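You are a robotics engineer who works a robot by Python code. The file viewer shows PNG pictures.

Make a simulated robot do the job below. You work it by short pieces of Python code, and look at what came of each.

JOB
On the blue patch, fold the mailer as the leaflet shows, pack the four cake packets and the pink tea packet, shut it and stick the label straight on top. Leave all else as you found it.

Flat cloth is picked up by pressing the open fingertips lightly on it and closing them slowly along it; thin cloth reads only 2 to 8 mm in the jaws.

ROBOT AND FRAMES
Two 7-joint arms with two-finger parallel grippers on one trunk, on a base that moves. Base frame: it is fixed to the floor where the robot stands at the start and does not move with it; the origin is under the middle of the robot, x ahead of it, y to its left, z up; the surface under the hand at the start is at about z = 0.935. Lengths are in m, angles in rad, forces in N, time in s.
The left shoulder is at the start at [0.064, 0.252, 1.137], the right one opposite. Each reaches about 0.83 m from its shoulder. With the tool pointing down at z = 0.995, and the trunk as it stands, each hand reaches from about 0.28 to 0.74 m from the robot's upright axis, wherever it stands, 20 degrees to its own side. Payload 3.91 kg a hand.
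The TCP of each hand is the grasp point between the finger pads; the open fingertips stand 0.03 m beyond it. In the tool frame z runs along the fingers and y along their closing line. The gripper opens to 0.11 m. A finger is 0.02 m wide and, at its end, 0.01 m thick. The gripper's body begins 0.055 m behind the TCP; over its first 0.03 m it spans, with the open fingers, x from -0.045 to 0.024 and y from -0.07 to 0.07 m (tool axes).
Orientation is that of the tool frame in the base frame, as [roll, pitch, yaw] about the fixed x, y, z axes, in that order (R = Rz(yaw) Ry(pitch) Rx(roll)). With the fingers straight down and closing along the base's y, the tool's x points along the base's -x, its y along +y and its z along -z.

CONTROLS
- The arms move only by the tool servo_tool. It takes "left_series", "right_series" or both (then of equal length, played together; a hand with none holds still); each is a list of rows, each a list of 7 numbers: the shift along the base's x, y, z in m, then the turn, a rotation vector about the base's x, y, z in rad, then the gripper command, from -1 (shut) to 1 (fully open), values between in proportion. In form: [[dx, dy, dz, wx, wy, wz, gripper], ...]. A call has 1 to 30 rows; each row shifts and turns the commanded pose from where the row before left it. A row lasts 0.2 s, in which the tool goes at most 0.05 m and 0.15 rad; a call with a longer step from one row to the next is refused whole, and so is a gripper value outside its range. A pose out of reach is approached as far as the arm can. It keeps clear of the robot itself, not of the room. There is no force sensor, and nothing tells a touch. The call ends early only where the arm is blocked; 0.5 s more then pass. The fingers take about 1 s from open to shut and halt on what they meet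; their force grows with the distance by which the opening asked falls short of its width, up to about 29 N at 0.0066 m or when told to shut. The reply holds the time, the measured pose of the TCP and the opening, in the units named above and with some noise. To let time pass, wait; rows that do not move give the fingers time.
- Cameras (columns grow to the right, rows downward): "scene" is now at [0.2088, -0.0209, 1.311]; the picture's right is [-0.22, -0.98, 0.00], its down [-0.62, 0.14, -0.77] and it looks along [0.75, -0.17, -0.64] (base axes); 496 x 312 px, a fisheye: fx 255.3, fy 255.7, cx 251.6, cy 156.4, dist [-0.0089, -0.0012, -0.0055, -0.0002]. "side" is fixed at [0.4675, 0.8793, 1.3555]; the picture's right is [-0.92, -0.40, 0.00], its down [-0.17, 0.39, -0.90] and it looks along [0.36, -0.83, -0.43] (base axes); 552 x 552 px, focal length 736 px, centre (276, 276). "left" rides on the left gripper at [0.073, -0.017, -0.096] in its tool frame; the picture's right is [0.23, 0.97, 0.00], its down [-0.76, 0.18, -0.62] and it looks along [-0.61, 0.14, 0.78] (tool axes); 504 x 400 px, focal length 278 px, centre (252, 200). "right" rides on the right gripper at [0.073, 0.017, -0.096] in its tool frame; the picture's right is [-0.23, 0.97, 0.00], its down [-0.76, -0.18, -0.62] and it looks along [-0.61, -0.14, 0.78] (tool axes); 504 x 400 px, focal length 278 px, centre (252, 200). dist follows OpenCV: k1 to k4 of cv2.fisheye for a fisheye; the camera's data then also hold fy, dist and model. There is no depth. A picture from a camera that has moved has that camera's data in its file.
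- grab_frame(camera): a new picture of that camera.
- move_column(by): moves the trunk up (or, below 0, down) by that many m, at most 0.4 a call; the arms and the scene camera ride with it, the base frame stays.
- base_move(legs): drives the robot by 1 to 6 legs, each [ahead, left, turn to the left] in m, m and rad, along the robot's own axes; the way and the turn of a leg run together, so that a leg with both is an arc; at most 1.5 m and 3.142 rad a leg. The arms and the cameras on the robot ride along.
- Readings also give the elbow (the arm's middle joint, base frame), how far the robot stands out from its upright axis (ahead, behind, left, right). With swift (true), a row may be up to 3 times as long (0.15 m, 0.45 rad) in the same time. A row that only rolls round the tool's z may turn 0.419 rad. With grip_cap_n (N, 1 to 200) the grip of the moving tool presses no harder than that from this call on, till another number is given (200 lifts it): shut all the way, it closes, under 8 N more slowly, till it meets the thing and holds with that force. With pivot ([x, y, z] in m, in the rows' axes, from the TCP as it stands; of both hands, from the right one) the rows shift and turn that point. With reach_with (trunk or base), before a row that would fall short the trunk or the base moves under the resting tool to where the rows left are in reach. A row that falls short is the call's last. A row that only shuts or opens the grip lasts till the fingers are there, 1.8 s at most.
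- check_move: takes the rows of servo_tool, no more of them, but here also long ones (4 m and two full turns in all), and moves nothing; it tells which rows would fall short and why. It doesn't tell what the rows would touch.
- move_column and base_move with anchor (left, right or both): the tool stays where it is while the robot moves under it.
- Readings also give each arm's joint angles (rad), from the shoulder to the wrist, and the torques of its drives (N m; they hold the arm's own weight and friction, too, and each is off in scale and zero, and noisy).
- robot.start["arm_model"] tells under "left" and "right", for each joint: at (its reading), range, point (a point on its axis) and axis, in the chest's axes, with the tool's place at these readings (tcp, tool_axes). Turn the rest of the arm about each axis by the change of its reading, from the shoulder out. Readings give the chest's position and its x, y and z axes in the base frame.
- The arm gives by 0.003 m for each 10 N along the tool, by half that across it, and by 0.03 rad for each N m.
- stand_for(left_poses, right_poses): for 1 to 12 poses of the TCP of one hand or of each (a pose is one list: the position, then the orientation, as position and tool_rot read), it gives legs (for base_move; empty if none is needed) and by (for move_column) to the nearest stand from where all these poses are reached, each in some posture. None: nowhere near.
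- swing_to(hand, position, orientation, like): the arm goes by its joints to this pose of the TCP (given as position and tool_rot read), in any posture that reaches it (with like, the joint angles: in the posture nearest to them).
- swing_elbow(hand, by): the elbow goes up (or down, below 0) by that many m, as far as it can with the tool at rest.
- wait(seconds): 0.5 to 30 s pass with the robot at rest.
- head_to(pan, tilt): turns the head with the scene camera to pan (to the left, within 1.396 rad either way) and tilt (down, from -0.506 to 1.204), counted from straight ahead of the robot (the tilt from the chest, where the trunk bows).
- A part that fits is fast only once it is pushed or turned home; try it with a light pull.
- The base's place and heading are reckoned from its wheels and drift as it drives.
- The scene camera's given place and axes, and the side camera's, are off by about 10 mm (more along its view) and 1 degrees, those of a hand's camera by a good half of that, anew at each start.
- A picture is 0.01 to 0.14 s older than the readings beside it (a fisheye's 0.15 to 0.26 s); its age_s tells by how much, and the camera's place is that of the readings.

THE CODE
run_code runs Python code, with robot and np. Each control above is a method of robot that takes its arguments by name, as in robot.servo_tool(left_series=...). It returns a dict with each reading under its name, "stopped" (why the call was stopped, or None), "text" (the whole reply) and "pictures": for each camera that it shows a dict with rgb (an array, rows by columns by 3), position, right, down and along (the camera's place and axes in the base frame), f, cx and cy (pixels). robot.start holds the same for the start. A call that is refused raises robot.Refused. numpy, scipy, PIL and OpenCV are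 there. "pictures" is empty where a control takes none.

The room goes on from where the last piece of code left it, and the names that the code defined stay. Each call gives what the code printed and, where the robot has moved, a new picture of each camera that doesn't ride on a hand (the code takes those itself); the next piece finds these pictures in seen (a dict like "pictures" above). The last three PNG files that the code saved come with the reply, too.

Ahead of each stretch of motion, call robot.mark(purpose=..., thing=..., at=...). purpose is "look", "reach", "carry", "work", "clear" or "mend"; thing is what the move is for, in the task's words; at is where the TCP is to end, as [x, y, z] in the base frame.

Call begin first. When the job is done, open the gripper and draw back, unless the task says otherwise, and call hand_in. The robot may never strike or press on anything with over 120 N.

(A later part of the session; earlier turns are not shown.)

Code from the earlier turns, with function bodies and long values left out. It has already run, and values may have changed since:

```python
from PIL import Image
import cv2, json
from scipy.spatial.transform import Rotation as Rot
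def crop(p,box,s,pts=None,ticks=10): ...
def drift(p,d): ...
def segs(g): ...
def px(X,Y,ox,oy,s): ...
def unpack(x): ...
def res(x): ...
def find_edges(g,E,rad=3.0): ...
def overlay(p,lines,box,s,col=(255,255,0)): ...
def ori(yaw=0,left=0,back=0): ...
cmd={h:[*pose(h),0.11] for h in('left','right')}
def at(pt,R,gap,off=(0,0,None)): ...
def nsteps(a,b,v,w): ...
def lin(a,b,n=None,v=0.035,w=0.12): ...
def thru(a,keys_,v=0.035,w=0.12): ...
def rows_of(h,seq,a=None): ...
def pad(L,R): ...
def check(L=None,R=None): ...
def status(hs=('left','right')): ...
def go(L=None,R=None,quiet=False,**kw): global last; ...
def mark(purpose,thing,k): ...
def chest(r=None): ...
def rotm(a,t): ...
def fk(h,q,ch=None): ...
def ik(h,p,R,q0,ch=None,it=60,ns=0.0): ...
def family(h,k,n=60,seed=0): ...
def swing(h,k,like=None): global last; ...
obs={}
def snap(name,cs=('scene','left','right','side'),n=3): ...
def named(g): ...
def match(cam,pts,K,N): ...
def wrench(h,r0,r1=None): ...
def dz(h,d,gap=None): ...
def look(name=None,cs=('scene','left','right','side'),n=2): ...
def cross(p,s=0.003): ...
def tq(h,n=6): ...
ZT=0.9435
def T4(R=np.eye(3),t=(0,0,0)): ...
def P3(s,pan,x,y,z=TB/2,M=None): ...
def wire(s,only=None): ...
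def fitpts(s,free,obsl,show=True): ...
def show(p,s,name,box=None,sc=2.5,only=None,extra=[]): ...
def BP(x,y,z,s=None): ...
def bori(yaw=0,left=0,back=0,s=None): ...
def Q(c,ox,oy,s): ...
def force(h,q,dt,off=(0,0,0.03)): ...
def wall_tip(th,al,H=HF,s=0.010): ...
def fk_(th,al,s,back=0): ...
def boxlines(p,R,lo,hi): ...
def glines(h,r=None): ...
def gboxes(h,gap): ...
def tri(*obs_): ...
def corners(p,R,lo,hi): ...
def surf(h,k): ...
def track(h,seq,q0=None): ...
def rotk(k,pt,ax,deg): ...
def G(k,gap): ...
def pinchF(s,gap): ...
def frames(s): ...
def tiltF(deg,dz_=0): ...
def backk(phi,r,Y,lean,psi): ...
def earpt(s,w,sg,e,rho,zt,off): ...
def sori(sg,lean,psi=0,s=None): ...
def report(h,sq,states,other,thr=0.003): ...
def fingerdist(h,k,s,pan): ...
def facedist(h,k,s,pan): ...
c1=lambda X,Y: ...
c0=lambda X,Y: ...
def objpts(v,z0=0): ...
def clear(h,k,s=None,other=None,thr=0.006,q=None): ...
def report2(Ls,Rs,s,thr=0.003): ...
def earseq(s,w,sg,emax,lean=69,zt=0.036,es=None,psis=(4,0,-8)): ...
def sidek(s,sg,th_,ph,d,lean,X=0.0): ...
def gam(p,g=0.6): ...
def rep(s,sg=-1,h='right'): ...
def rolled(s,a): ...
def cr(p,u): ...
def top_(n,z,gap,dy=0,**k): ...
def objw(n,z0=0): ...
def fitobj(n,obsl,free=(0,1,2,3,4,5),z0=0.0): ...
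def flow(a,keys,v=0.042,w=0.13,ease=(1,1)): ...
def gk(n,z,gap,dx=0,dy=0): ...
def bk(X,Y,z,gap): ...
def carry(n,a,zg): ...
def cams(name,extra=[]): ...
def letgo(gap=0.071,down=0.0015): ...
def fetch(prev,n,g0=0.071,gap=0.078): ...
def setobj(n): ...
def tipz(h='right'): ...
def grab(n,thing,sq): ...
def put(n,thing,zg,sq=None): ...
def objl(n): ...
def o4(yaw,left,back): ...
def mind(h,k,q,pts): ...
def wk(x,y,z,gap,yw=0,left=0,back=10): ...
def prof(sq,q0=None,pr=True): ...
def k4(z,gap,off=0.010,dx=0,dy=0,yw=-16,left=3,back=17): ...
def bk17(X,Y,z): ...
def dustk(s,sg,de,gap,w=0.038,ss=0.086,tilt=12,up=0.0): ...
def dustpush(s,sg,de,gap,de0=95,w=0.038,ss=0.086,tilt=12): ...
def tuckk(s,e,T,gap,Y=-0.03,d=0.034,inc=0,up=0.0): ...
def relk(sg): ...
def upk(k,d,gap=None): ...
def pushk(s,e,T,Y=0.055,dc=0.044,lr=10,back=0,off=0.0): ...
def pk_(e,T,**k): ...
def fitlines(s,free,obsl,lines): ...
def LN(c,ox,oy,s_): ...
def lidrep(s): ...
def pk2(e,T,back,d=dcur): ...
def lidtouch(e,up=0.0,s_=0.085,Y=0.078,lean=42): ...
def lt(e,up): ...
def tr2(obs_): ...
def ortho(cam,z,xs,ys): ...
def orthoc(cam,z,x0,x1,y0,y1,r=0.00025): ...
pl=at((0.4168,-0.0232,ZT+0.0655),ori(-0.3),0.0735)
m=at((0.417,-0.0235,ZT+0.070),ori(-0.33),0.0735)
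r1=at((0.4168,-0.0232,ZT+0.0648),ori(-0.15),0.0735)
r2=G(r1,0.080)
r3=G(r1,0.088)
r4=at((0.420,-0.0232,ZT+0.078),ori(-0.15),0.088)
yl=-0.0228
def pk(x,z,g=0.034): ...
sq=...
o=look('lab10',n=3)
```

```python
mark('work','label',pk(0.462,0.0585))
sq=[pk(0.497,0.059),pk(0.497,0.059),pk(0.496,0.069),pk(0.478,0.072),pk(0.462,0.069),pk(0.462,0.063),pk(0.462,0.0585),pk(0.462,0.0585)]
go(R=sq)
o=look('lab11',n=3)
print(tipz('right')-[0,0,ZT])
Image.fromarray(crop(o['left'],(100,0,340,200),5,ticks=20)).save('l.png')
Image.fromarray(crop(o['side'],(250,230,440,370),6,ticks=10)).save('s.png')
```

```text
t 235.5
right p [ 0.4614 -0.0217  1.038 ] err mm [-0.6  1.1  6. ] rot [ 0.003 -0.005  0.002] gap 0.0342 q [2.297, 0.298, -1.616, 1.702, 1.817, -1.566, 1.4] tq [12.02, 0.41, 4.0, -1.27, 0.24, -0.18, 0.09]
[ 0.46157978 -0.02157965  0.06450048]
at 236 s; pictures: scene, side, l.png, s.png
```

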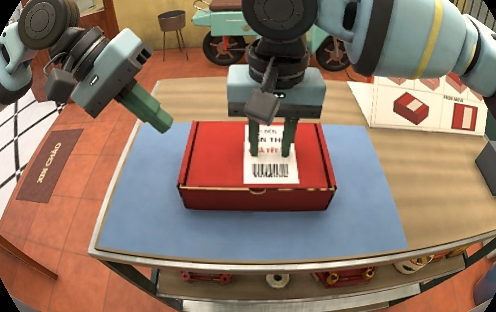

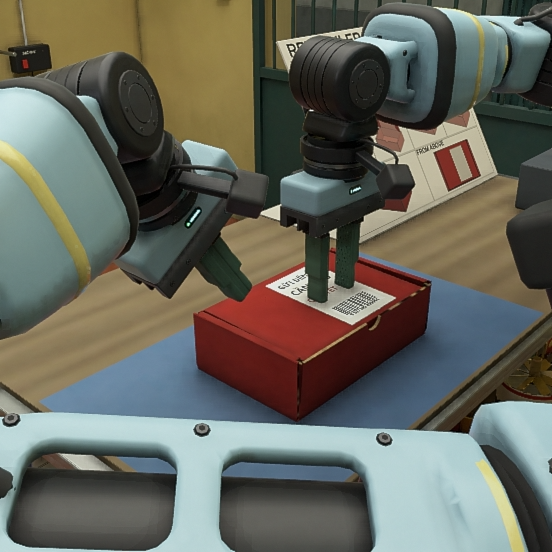

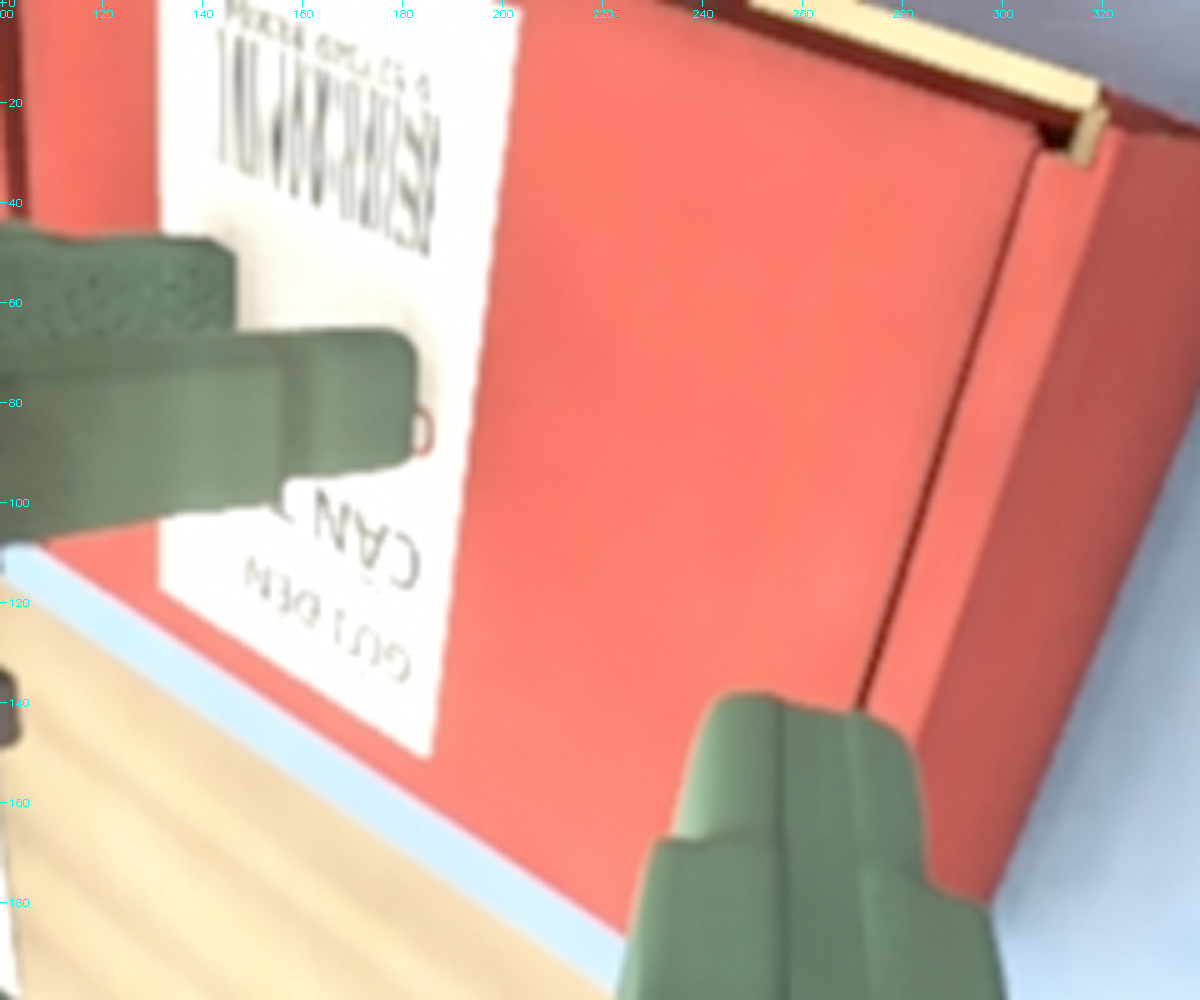

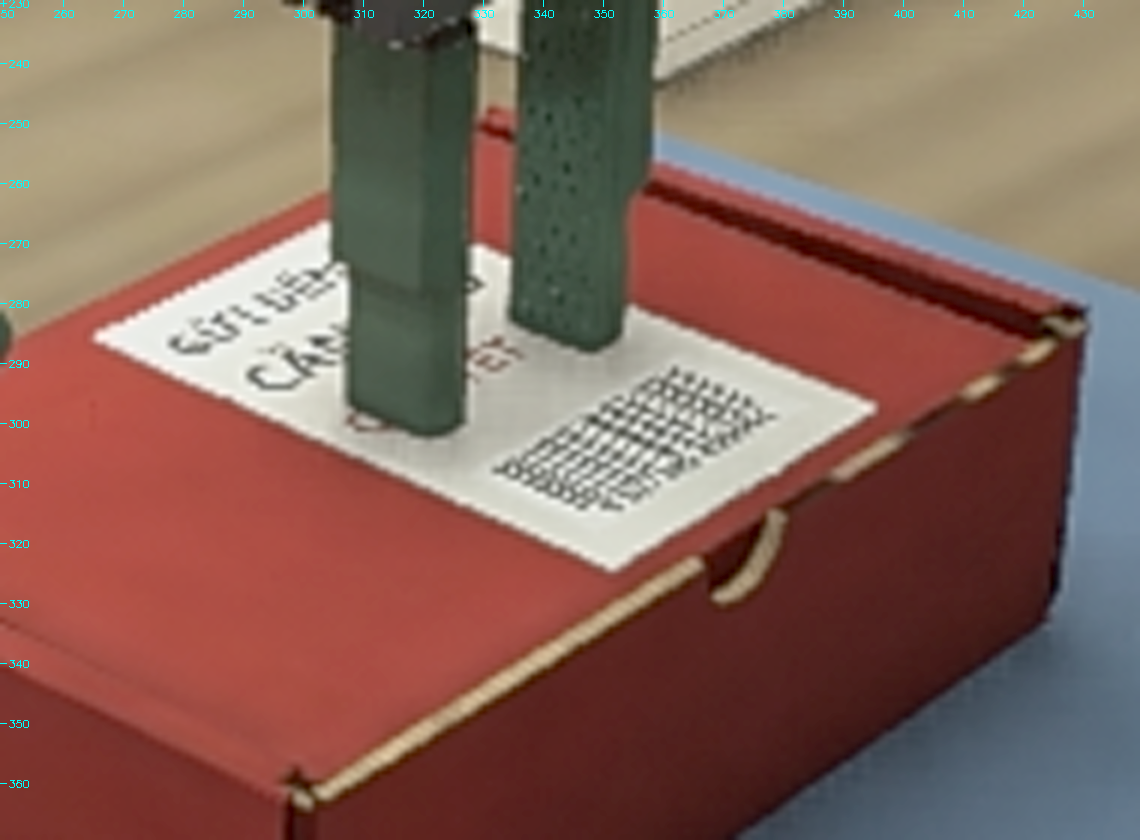

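```python
mark('work','label',pk(0.424,0.0585))
sq=[pk(0.461,0.068),pk(0.442,0.071),pk(0.424,0.068),pk(0.424,0.062),pk(0.424,0.0585),pk(0.424,0.0585),pk(0.424,0.0585)]
go(R=sq)
o=look('lab12',n=3)
print(tipz('right')-[0,0,ZT])
Image.fromarray(orthoc(o['right'],ZT+0.0655,0.38,0.55,-0.13,0.13)).save('r.png')
Image.fromarray(crop(o['left'],(100,0,340,200),5,ticks=20)).save('l.png')
Image.fromarray(crop(o['side'],(250,230,440,370),6,ticks=10)).save('s.png')
```

```text
t 237.0
right p [ 0.4238 -0.0226  1.0363] err mm [-0.2  0.2  4.3] rot [ 0.001 -0.003 -0.   ] gap 0.0342 q [2.302, 0.323, -1.595, 1.843, 1.827, -1.56, 1.518] tq [12.99, 0.24, 5.41, -1.63, 0.05, 0.31, 0.09]
[ 0.42393042 -0.02260537  0.06280014]
at 237 s; pictures: scene, side, r.png, l.png, s.png
```

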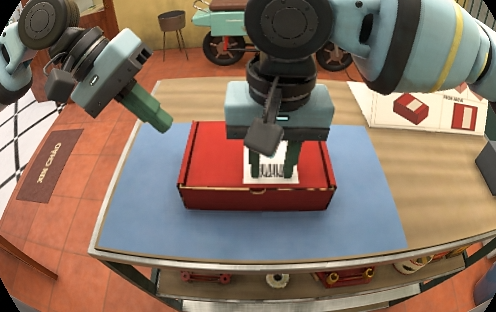

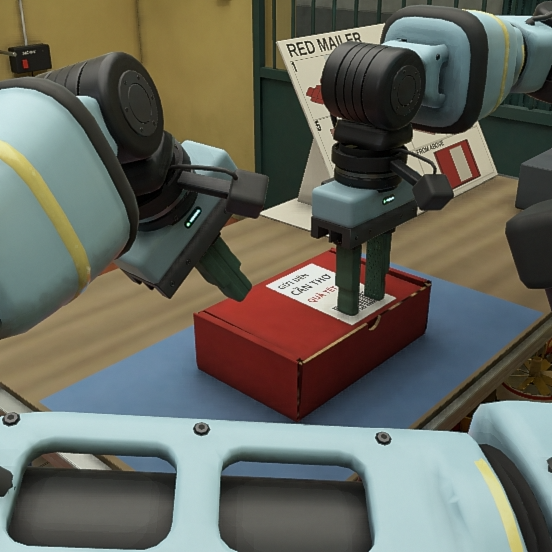

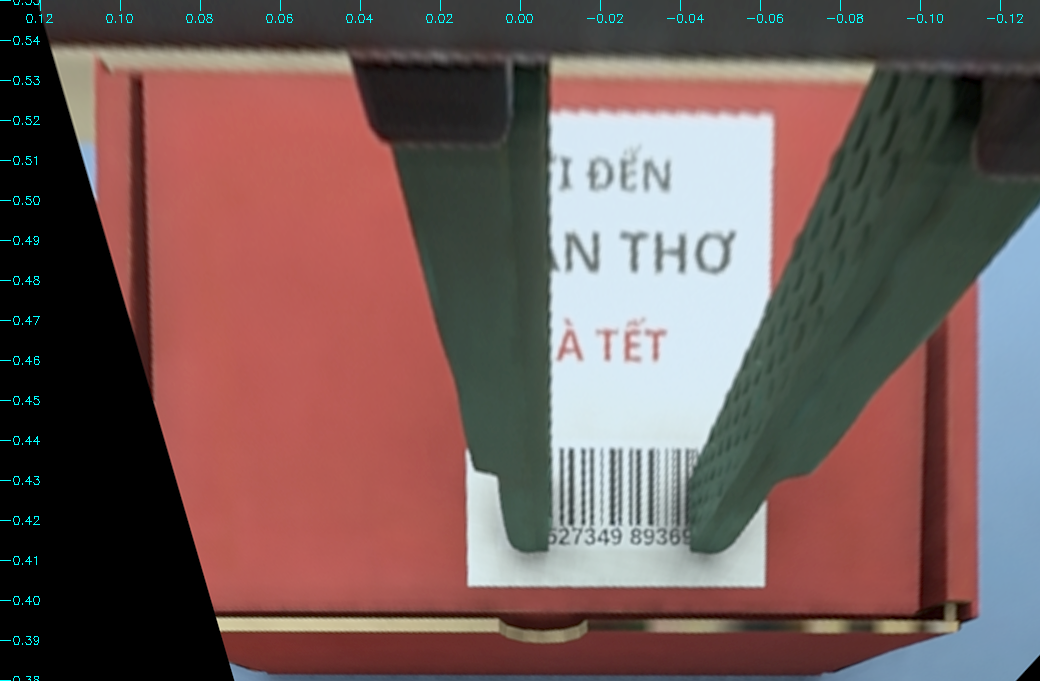

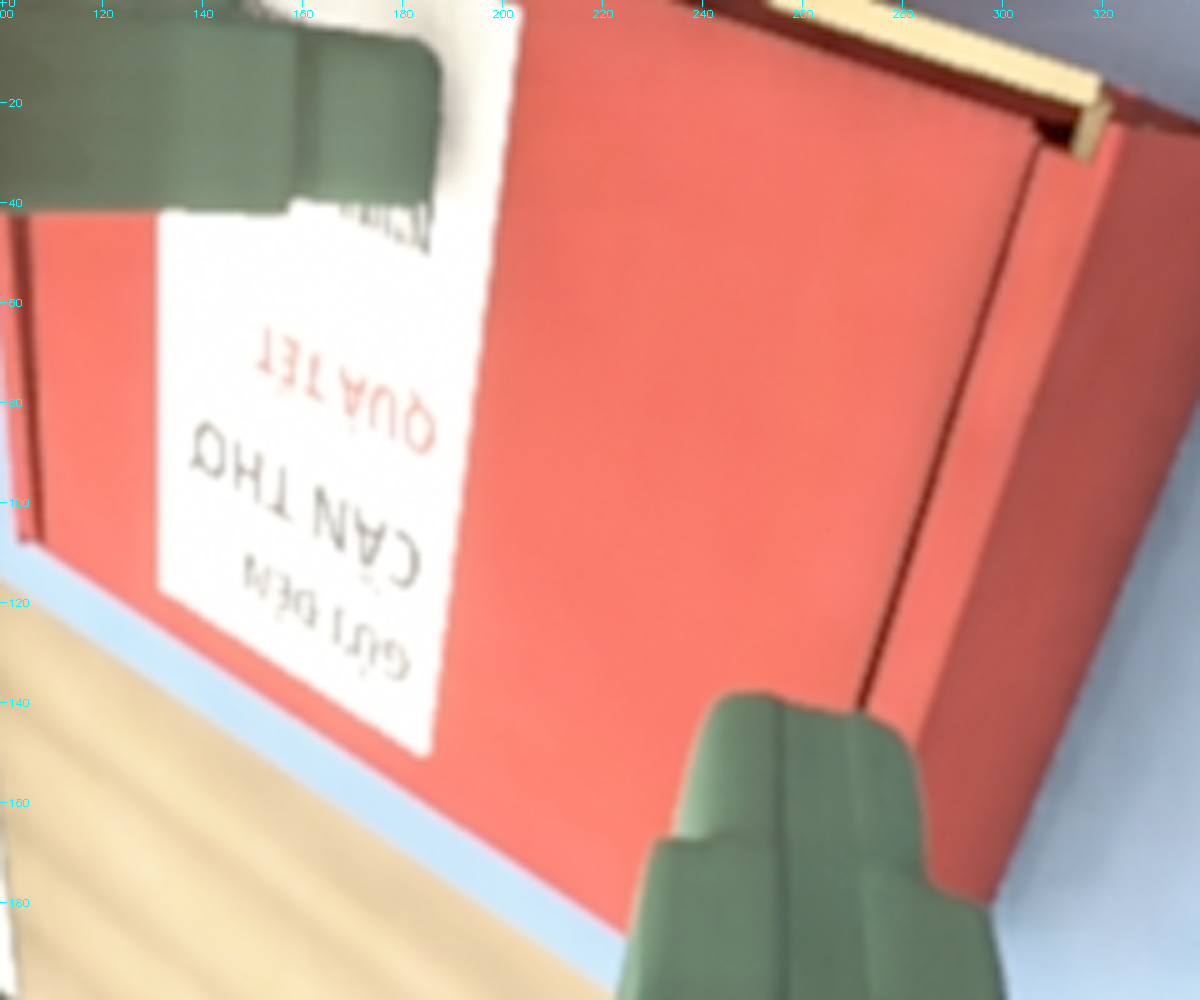

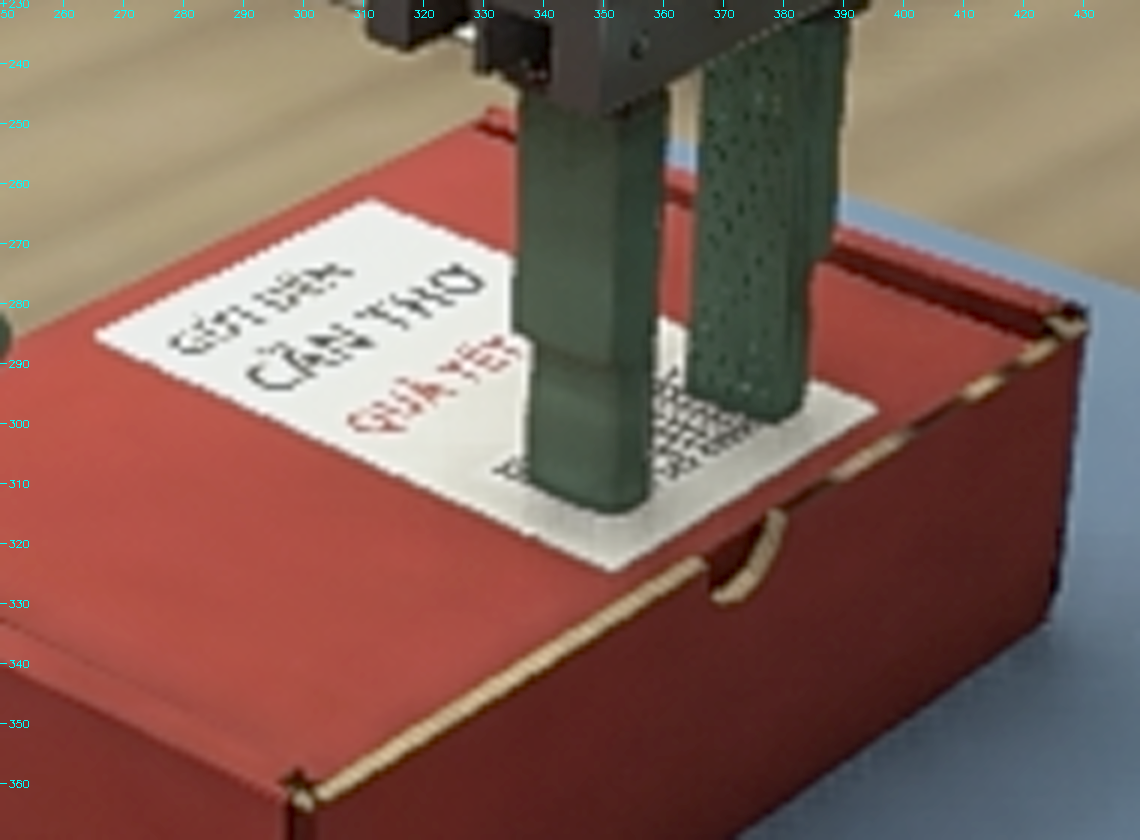

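```python
mark('work','label',pk(0.4285,0.0605))
go(R=[pk(0.425,0.0603),pk(0.4285,0.0605)])
o=look('lab13',n=4)
print(tipz('right')-[0,0,ZT])
def shift(a,b,box):
    g=lambda p:np.asarray(p['rgb'],np.float32)[box[1]:box[3],box[0]:box[2],1].copy()
    W=np.eye(2,3,dtype=np.float32);cc,W=cv2.findTransformECC(g(a),g(b),W,cv2.MOTION_TRANSLATION);return np.round(W[:,2],2),round(cc,3)
for cam,bl,bb in (('side',(260,258,325,298),(285,345,320,380)),('left',(125,60,200,155),(290,10,330,45))):
    print(cam,'label',shift(obs['lab12'][cam],o[cam],bl),'box',shift(obs['lab12'][cam],o[cam],bb))
Image.fromarray(orthoc(o['right'],ZT+0.0655,0.38,0.55,-0.13,0.13)).save('r.png')
Image.fromarray(crop(o['side'],(250,230,440,370),6,ticks=10)).save('s.png')
```

```text
t 238.0
right p [ 0.4267 -0.0224  1.0372] err mm [-1.8  0.4  3.2] rot [-0.     0.003  0.002] gap 0.0342 q [2.332, 0.321, -1.614, 1.824, 1.852, -1.548, 1.497] tq [13.85, 0.68, 6.43, -2.96, -0.52, 0.15, 0.03]
[ 0.42662445 -0.02237122  0.06370014]
side label (array([-0.95, -0.3 ], dtype=float32), 0.993) box (array([-0.62, -0.31], dtype=float32), 0.99)
left label (array([0.71, 0.93], dtype=float32), 0.997) box (array([-0.28,  1.57], dtype=float32), 0.994)
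at 238 s; pictures: scene, side, r.png, s.png
```

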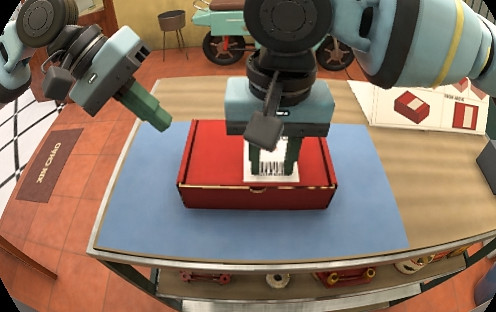

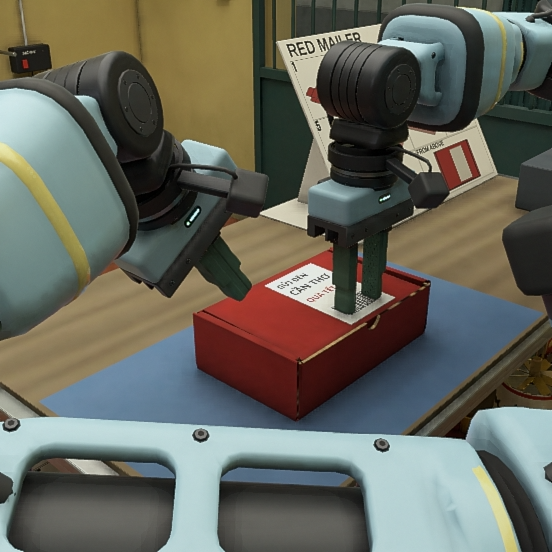

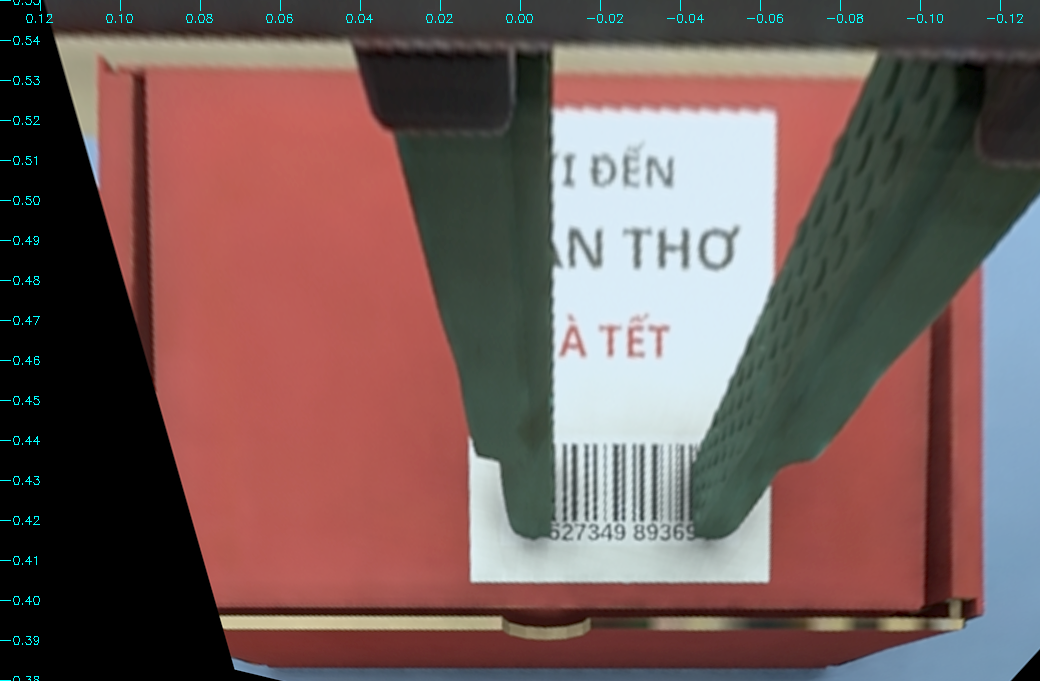

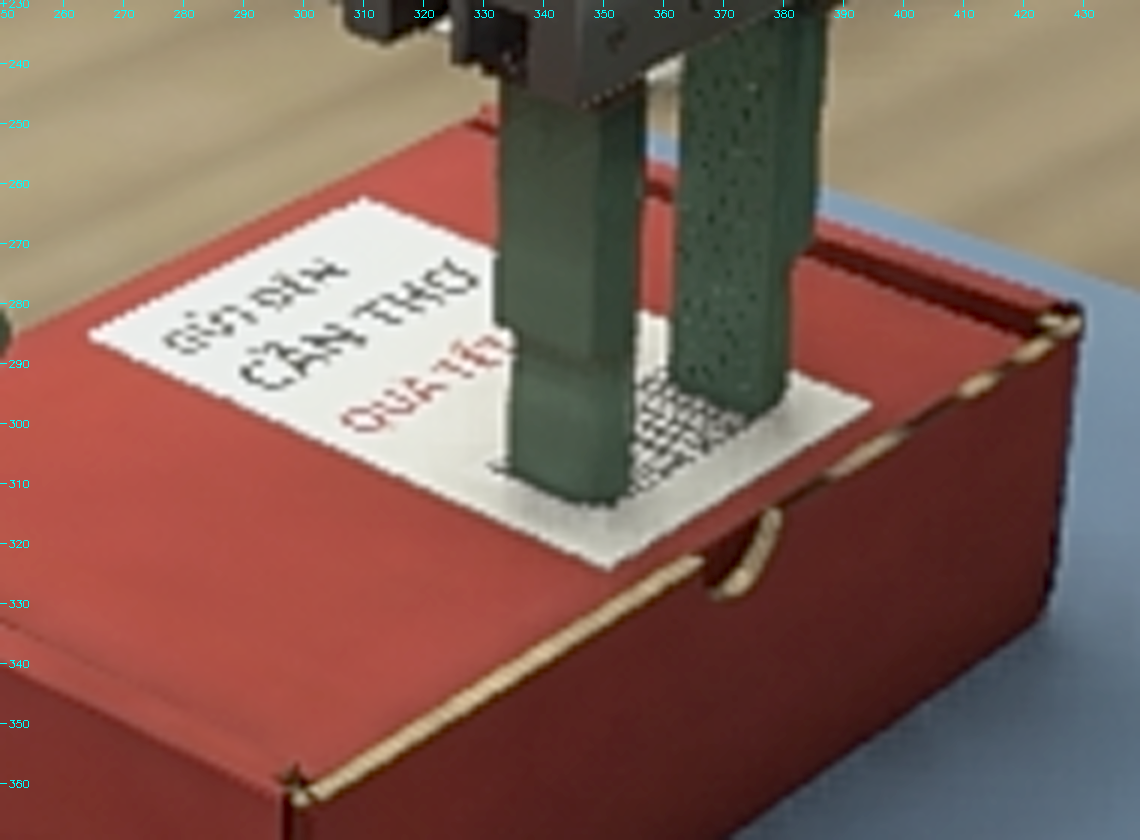

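```python
rU=pk(0.427,0.085,0.036)
rE=at((0.375,-0.23,ZT+0.19),ori(0),0.11)
rM=at((0.41,-0.08,ZT+0.15),ori(0),0.07)
Rs=flow(cmd['right'],[rU,rM,rE])
Rl=cmd['left'][1]
lE=at((0.385,0.24,ZT+0.19),Rot.from_euler('x',20,degrees=True).as_matrix()@Rl,0.11)
Ls=flow(cmd['left'],[lE],v=0.024)
print(len(Ls),len(Rs), lE[1][:,2], Rl[:,2])
t=check(Ls,Rs)
if 'every row is in reach' in t:
    mark('clear','mailer',rE)
    go(Ls,Rs)
    last=robot.wait(seconds=2.0)
    o=look('fin',n=4)
    Image.fromarray(crop(o['scene'],(165,105,350,220),6.5,ticks=10)).save('c.png')
    Image.fromarray(crop(o['side'],(180,230,450,430),4.4,ticks=10)).save('s.png')
    Image.fromarray(orthoc(o['scene'],ZT+0.0655,0.38,0.55,-0.13,0.13)).save('r.png')
```

```text
8 8 [-0.00512933 -0.27561632 -0.96125404] [-0.00512933 -0.58776287 -0.80901699]
CHECK: every row is in reach
t 240.0
left p [0.3865 0.2488 1.1632] err mm [1.4 0.5 0.9] rot [ 0.003 -0.005 -0.004] gap 0.1101 q [2.391, 1.073, -1.314, 2.037, 2.143, -1.738, 1.107] tq [12.69, -2.07, 6.89, -1.43, -0.05, 0.19, 0.17]
right p [ 0.3731 -0.2279  1.1633] err mm [-1.9  2.1 -0.2] rot [ 0.001 -0.002 -0.002] gap 0.1099 q [2.494, 0.911, -1.396, 2.075, 2.096, -1.883, 1.274] tq [11.09, -3.34, 6.31, -3.8, 0.01, -0.01, 0.11]
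at 242 s; pictures: scene, side, c.png, s.png, r.png
```

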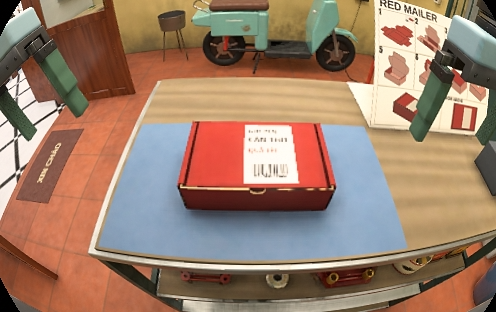

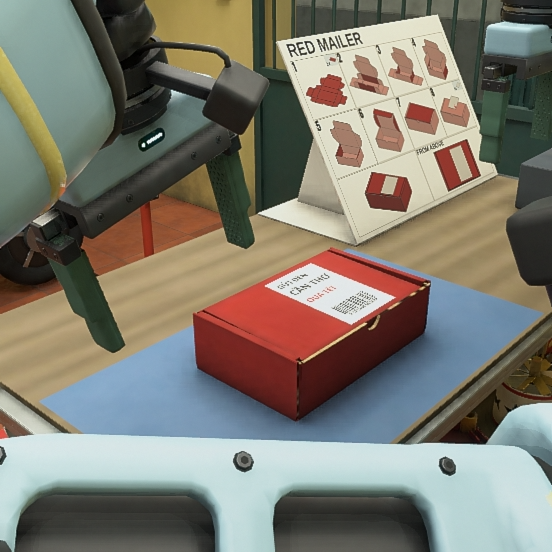

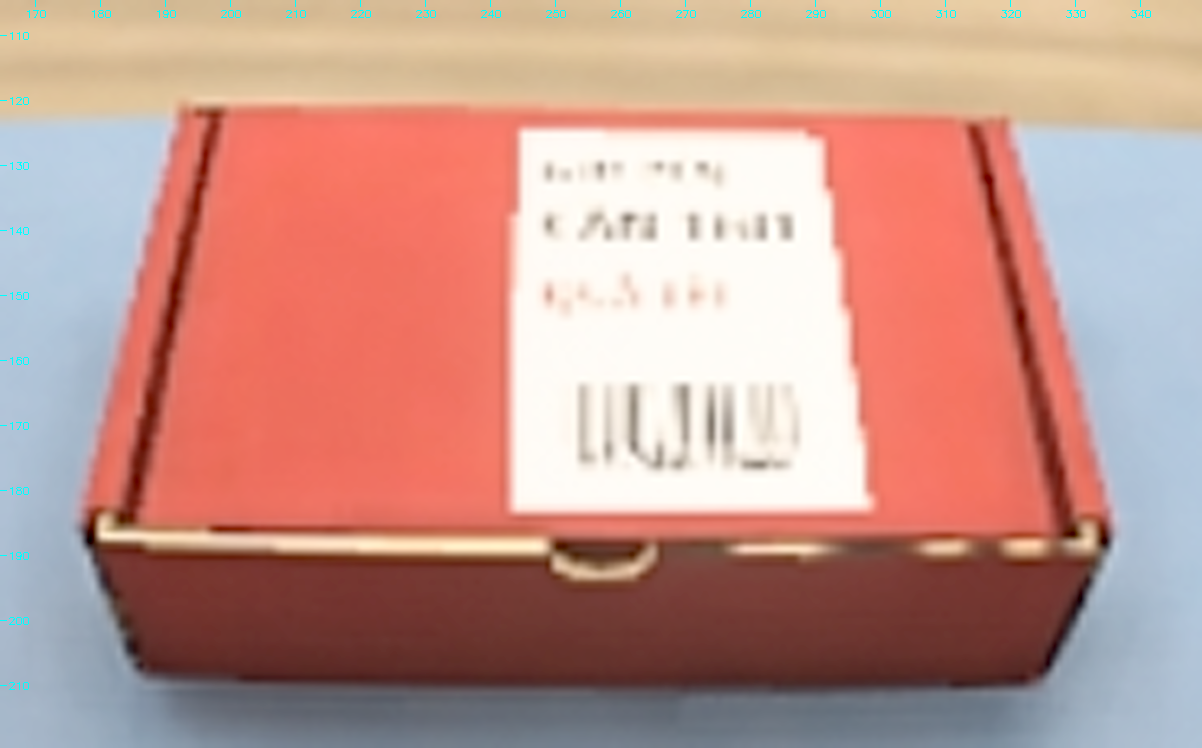

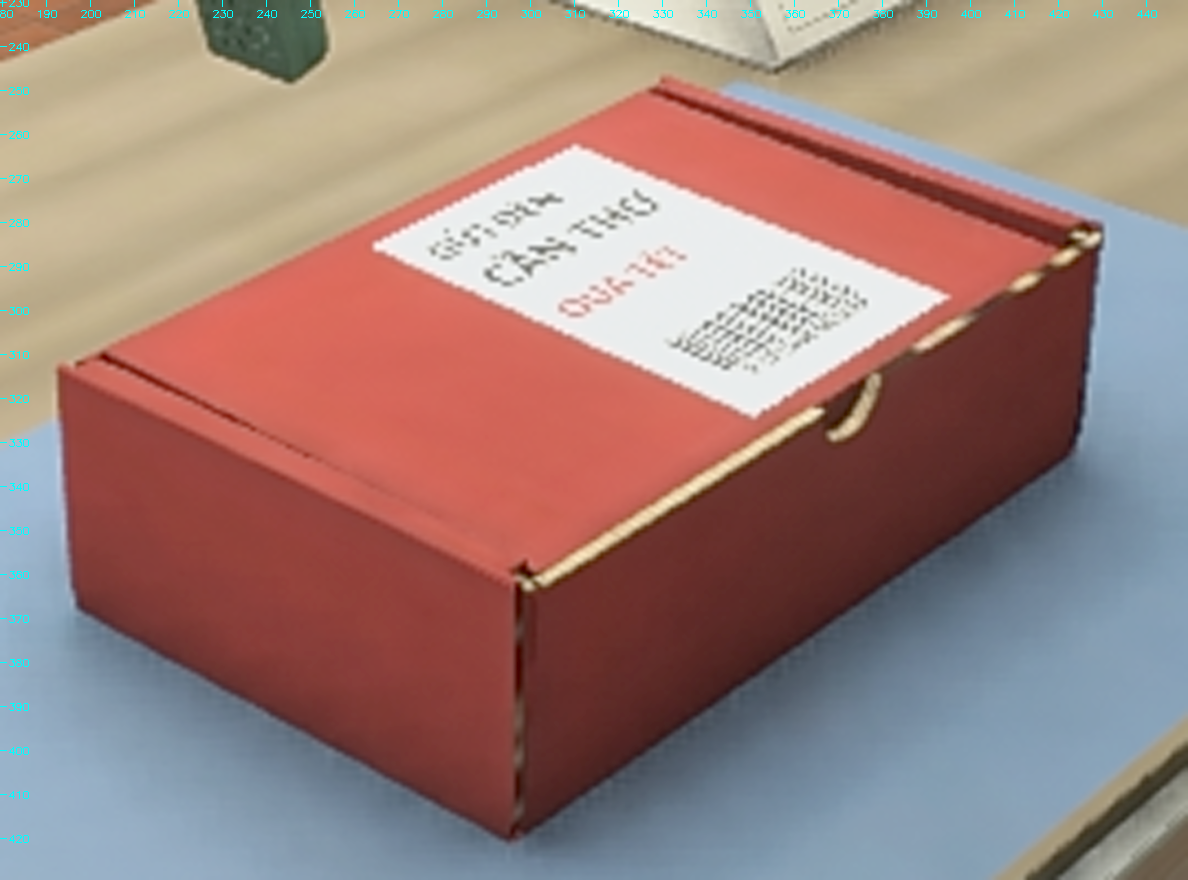

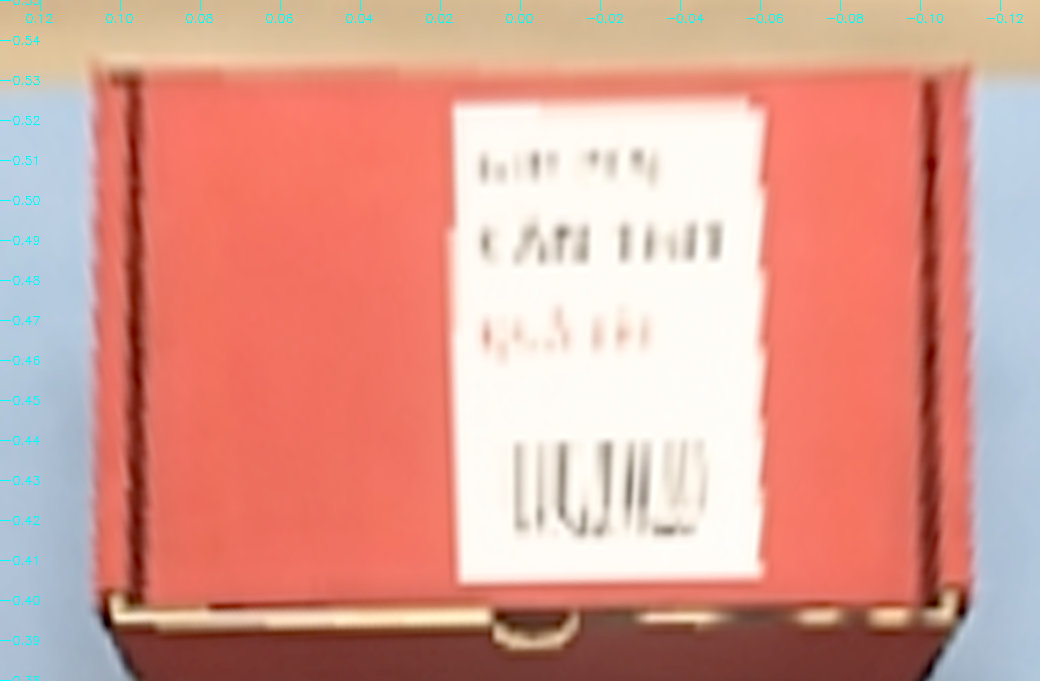

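Request:
hand_in()

```text
Handed in.
```

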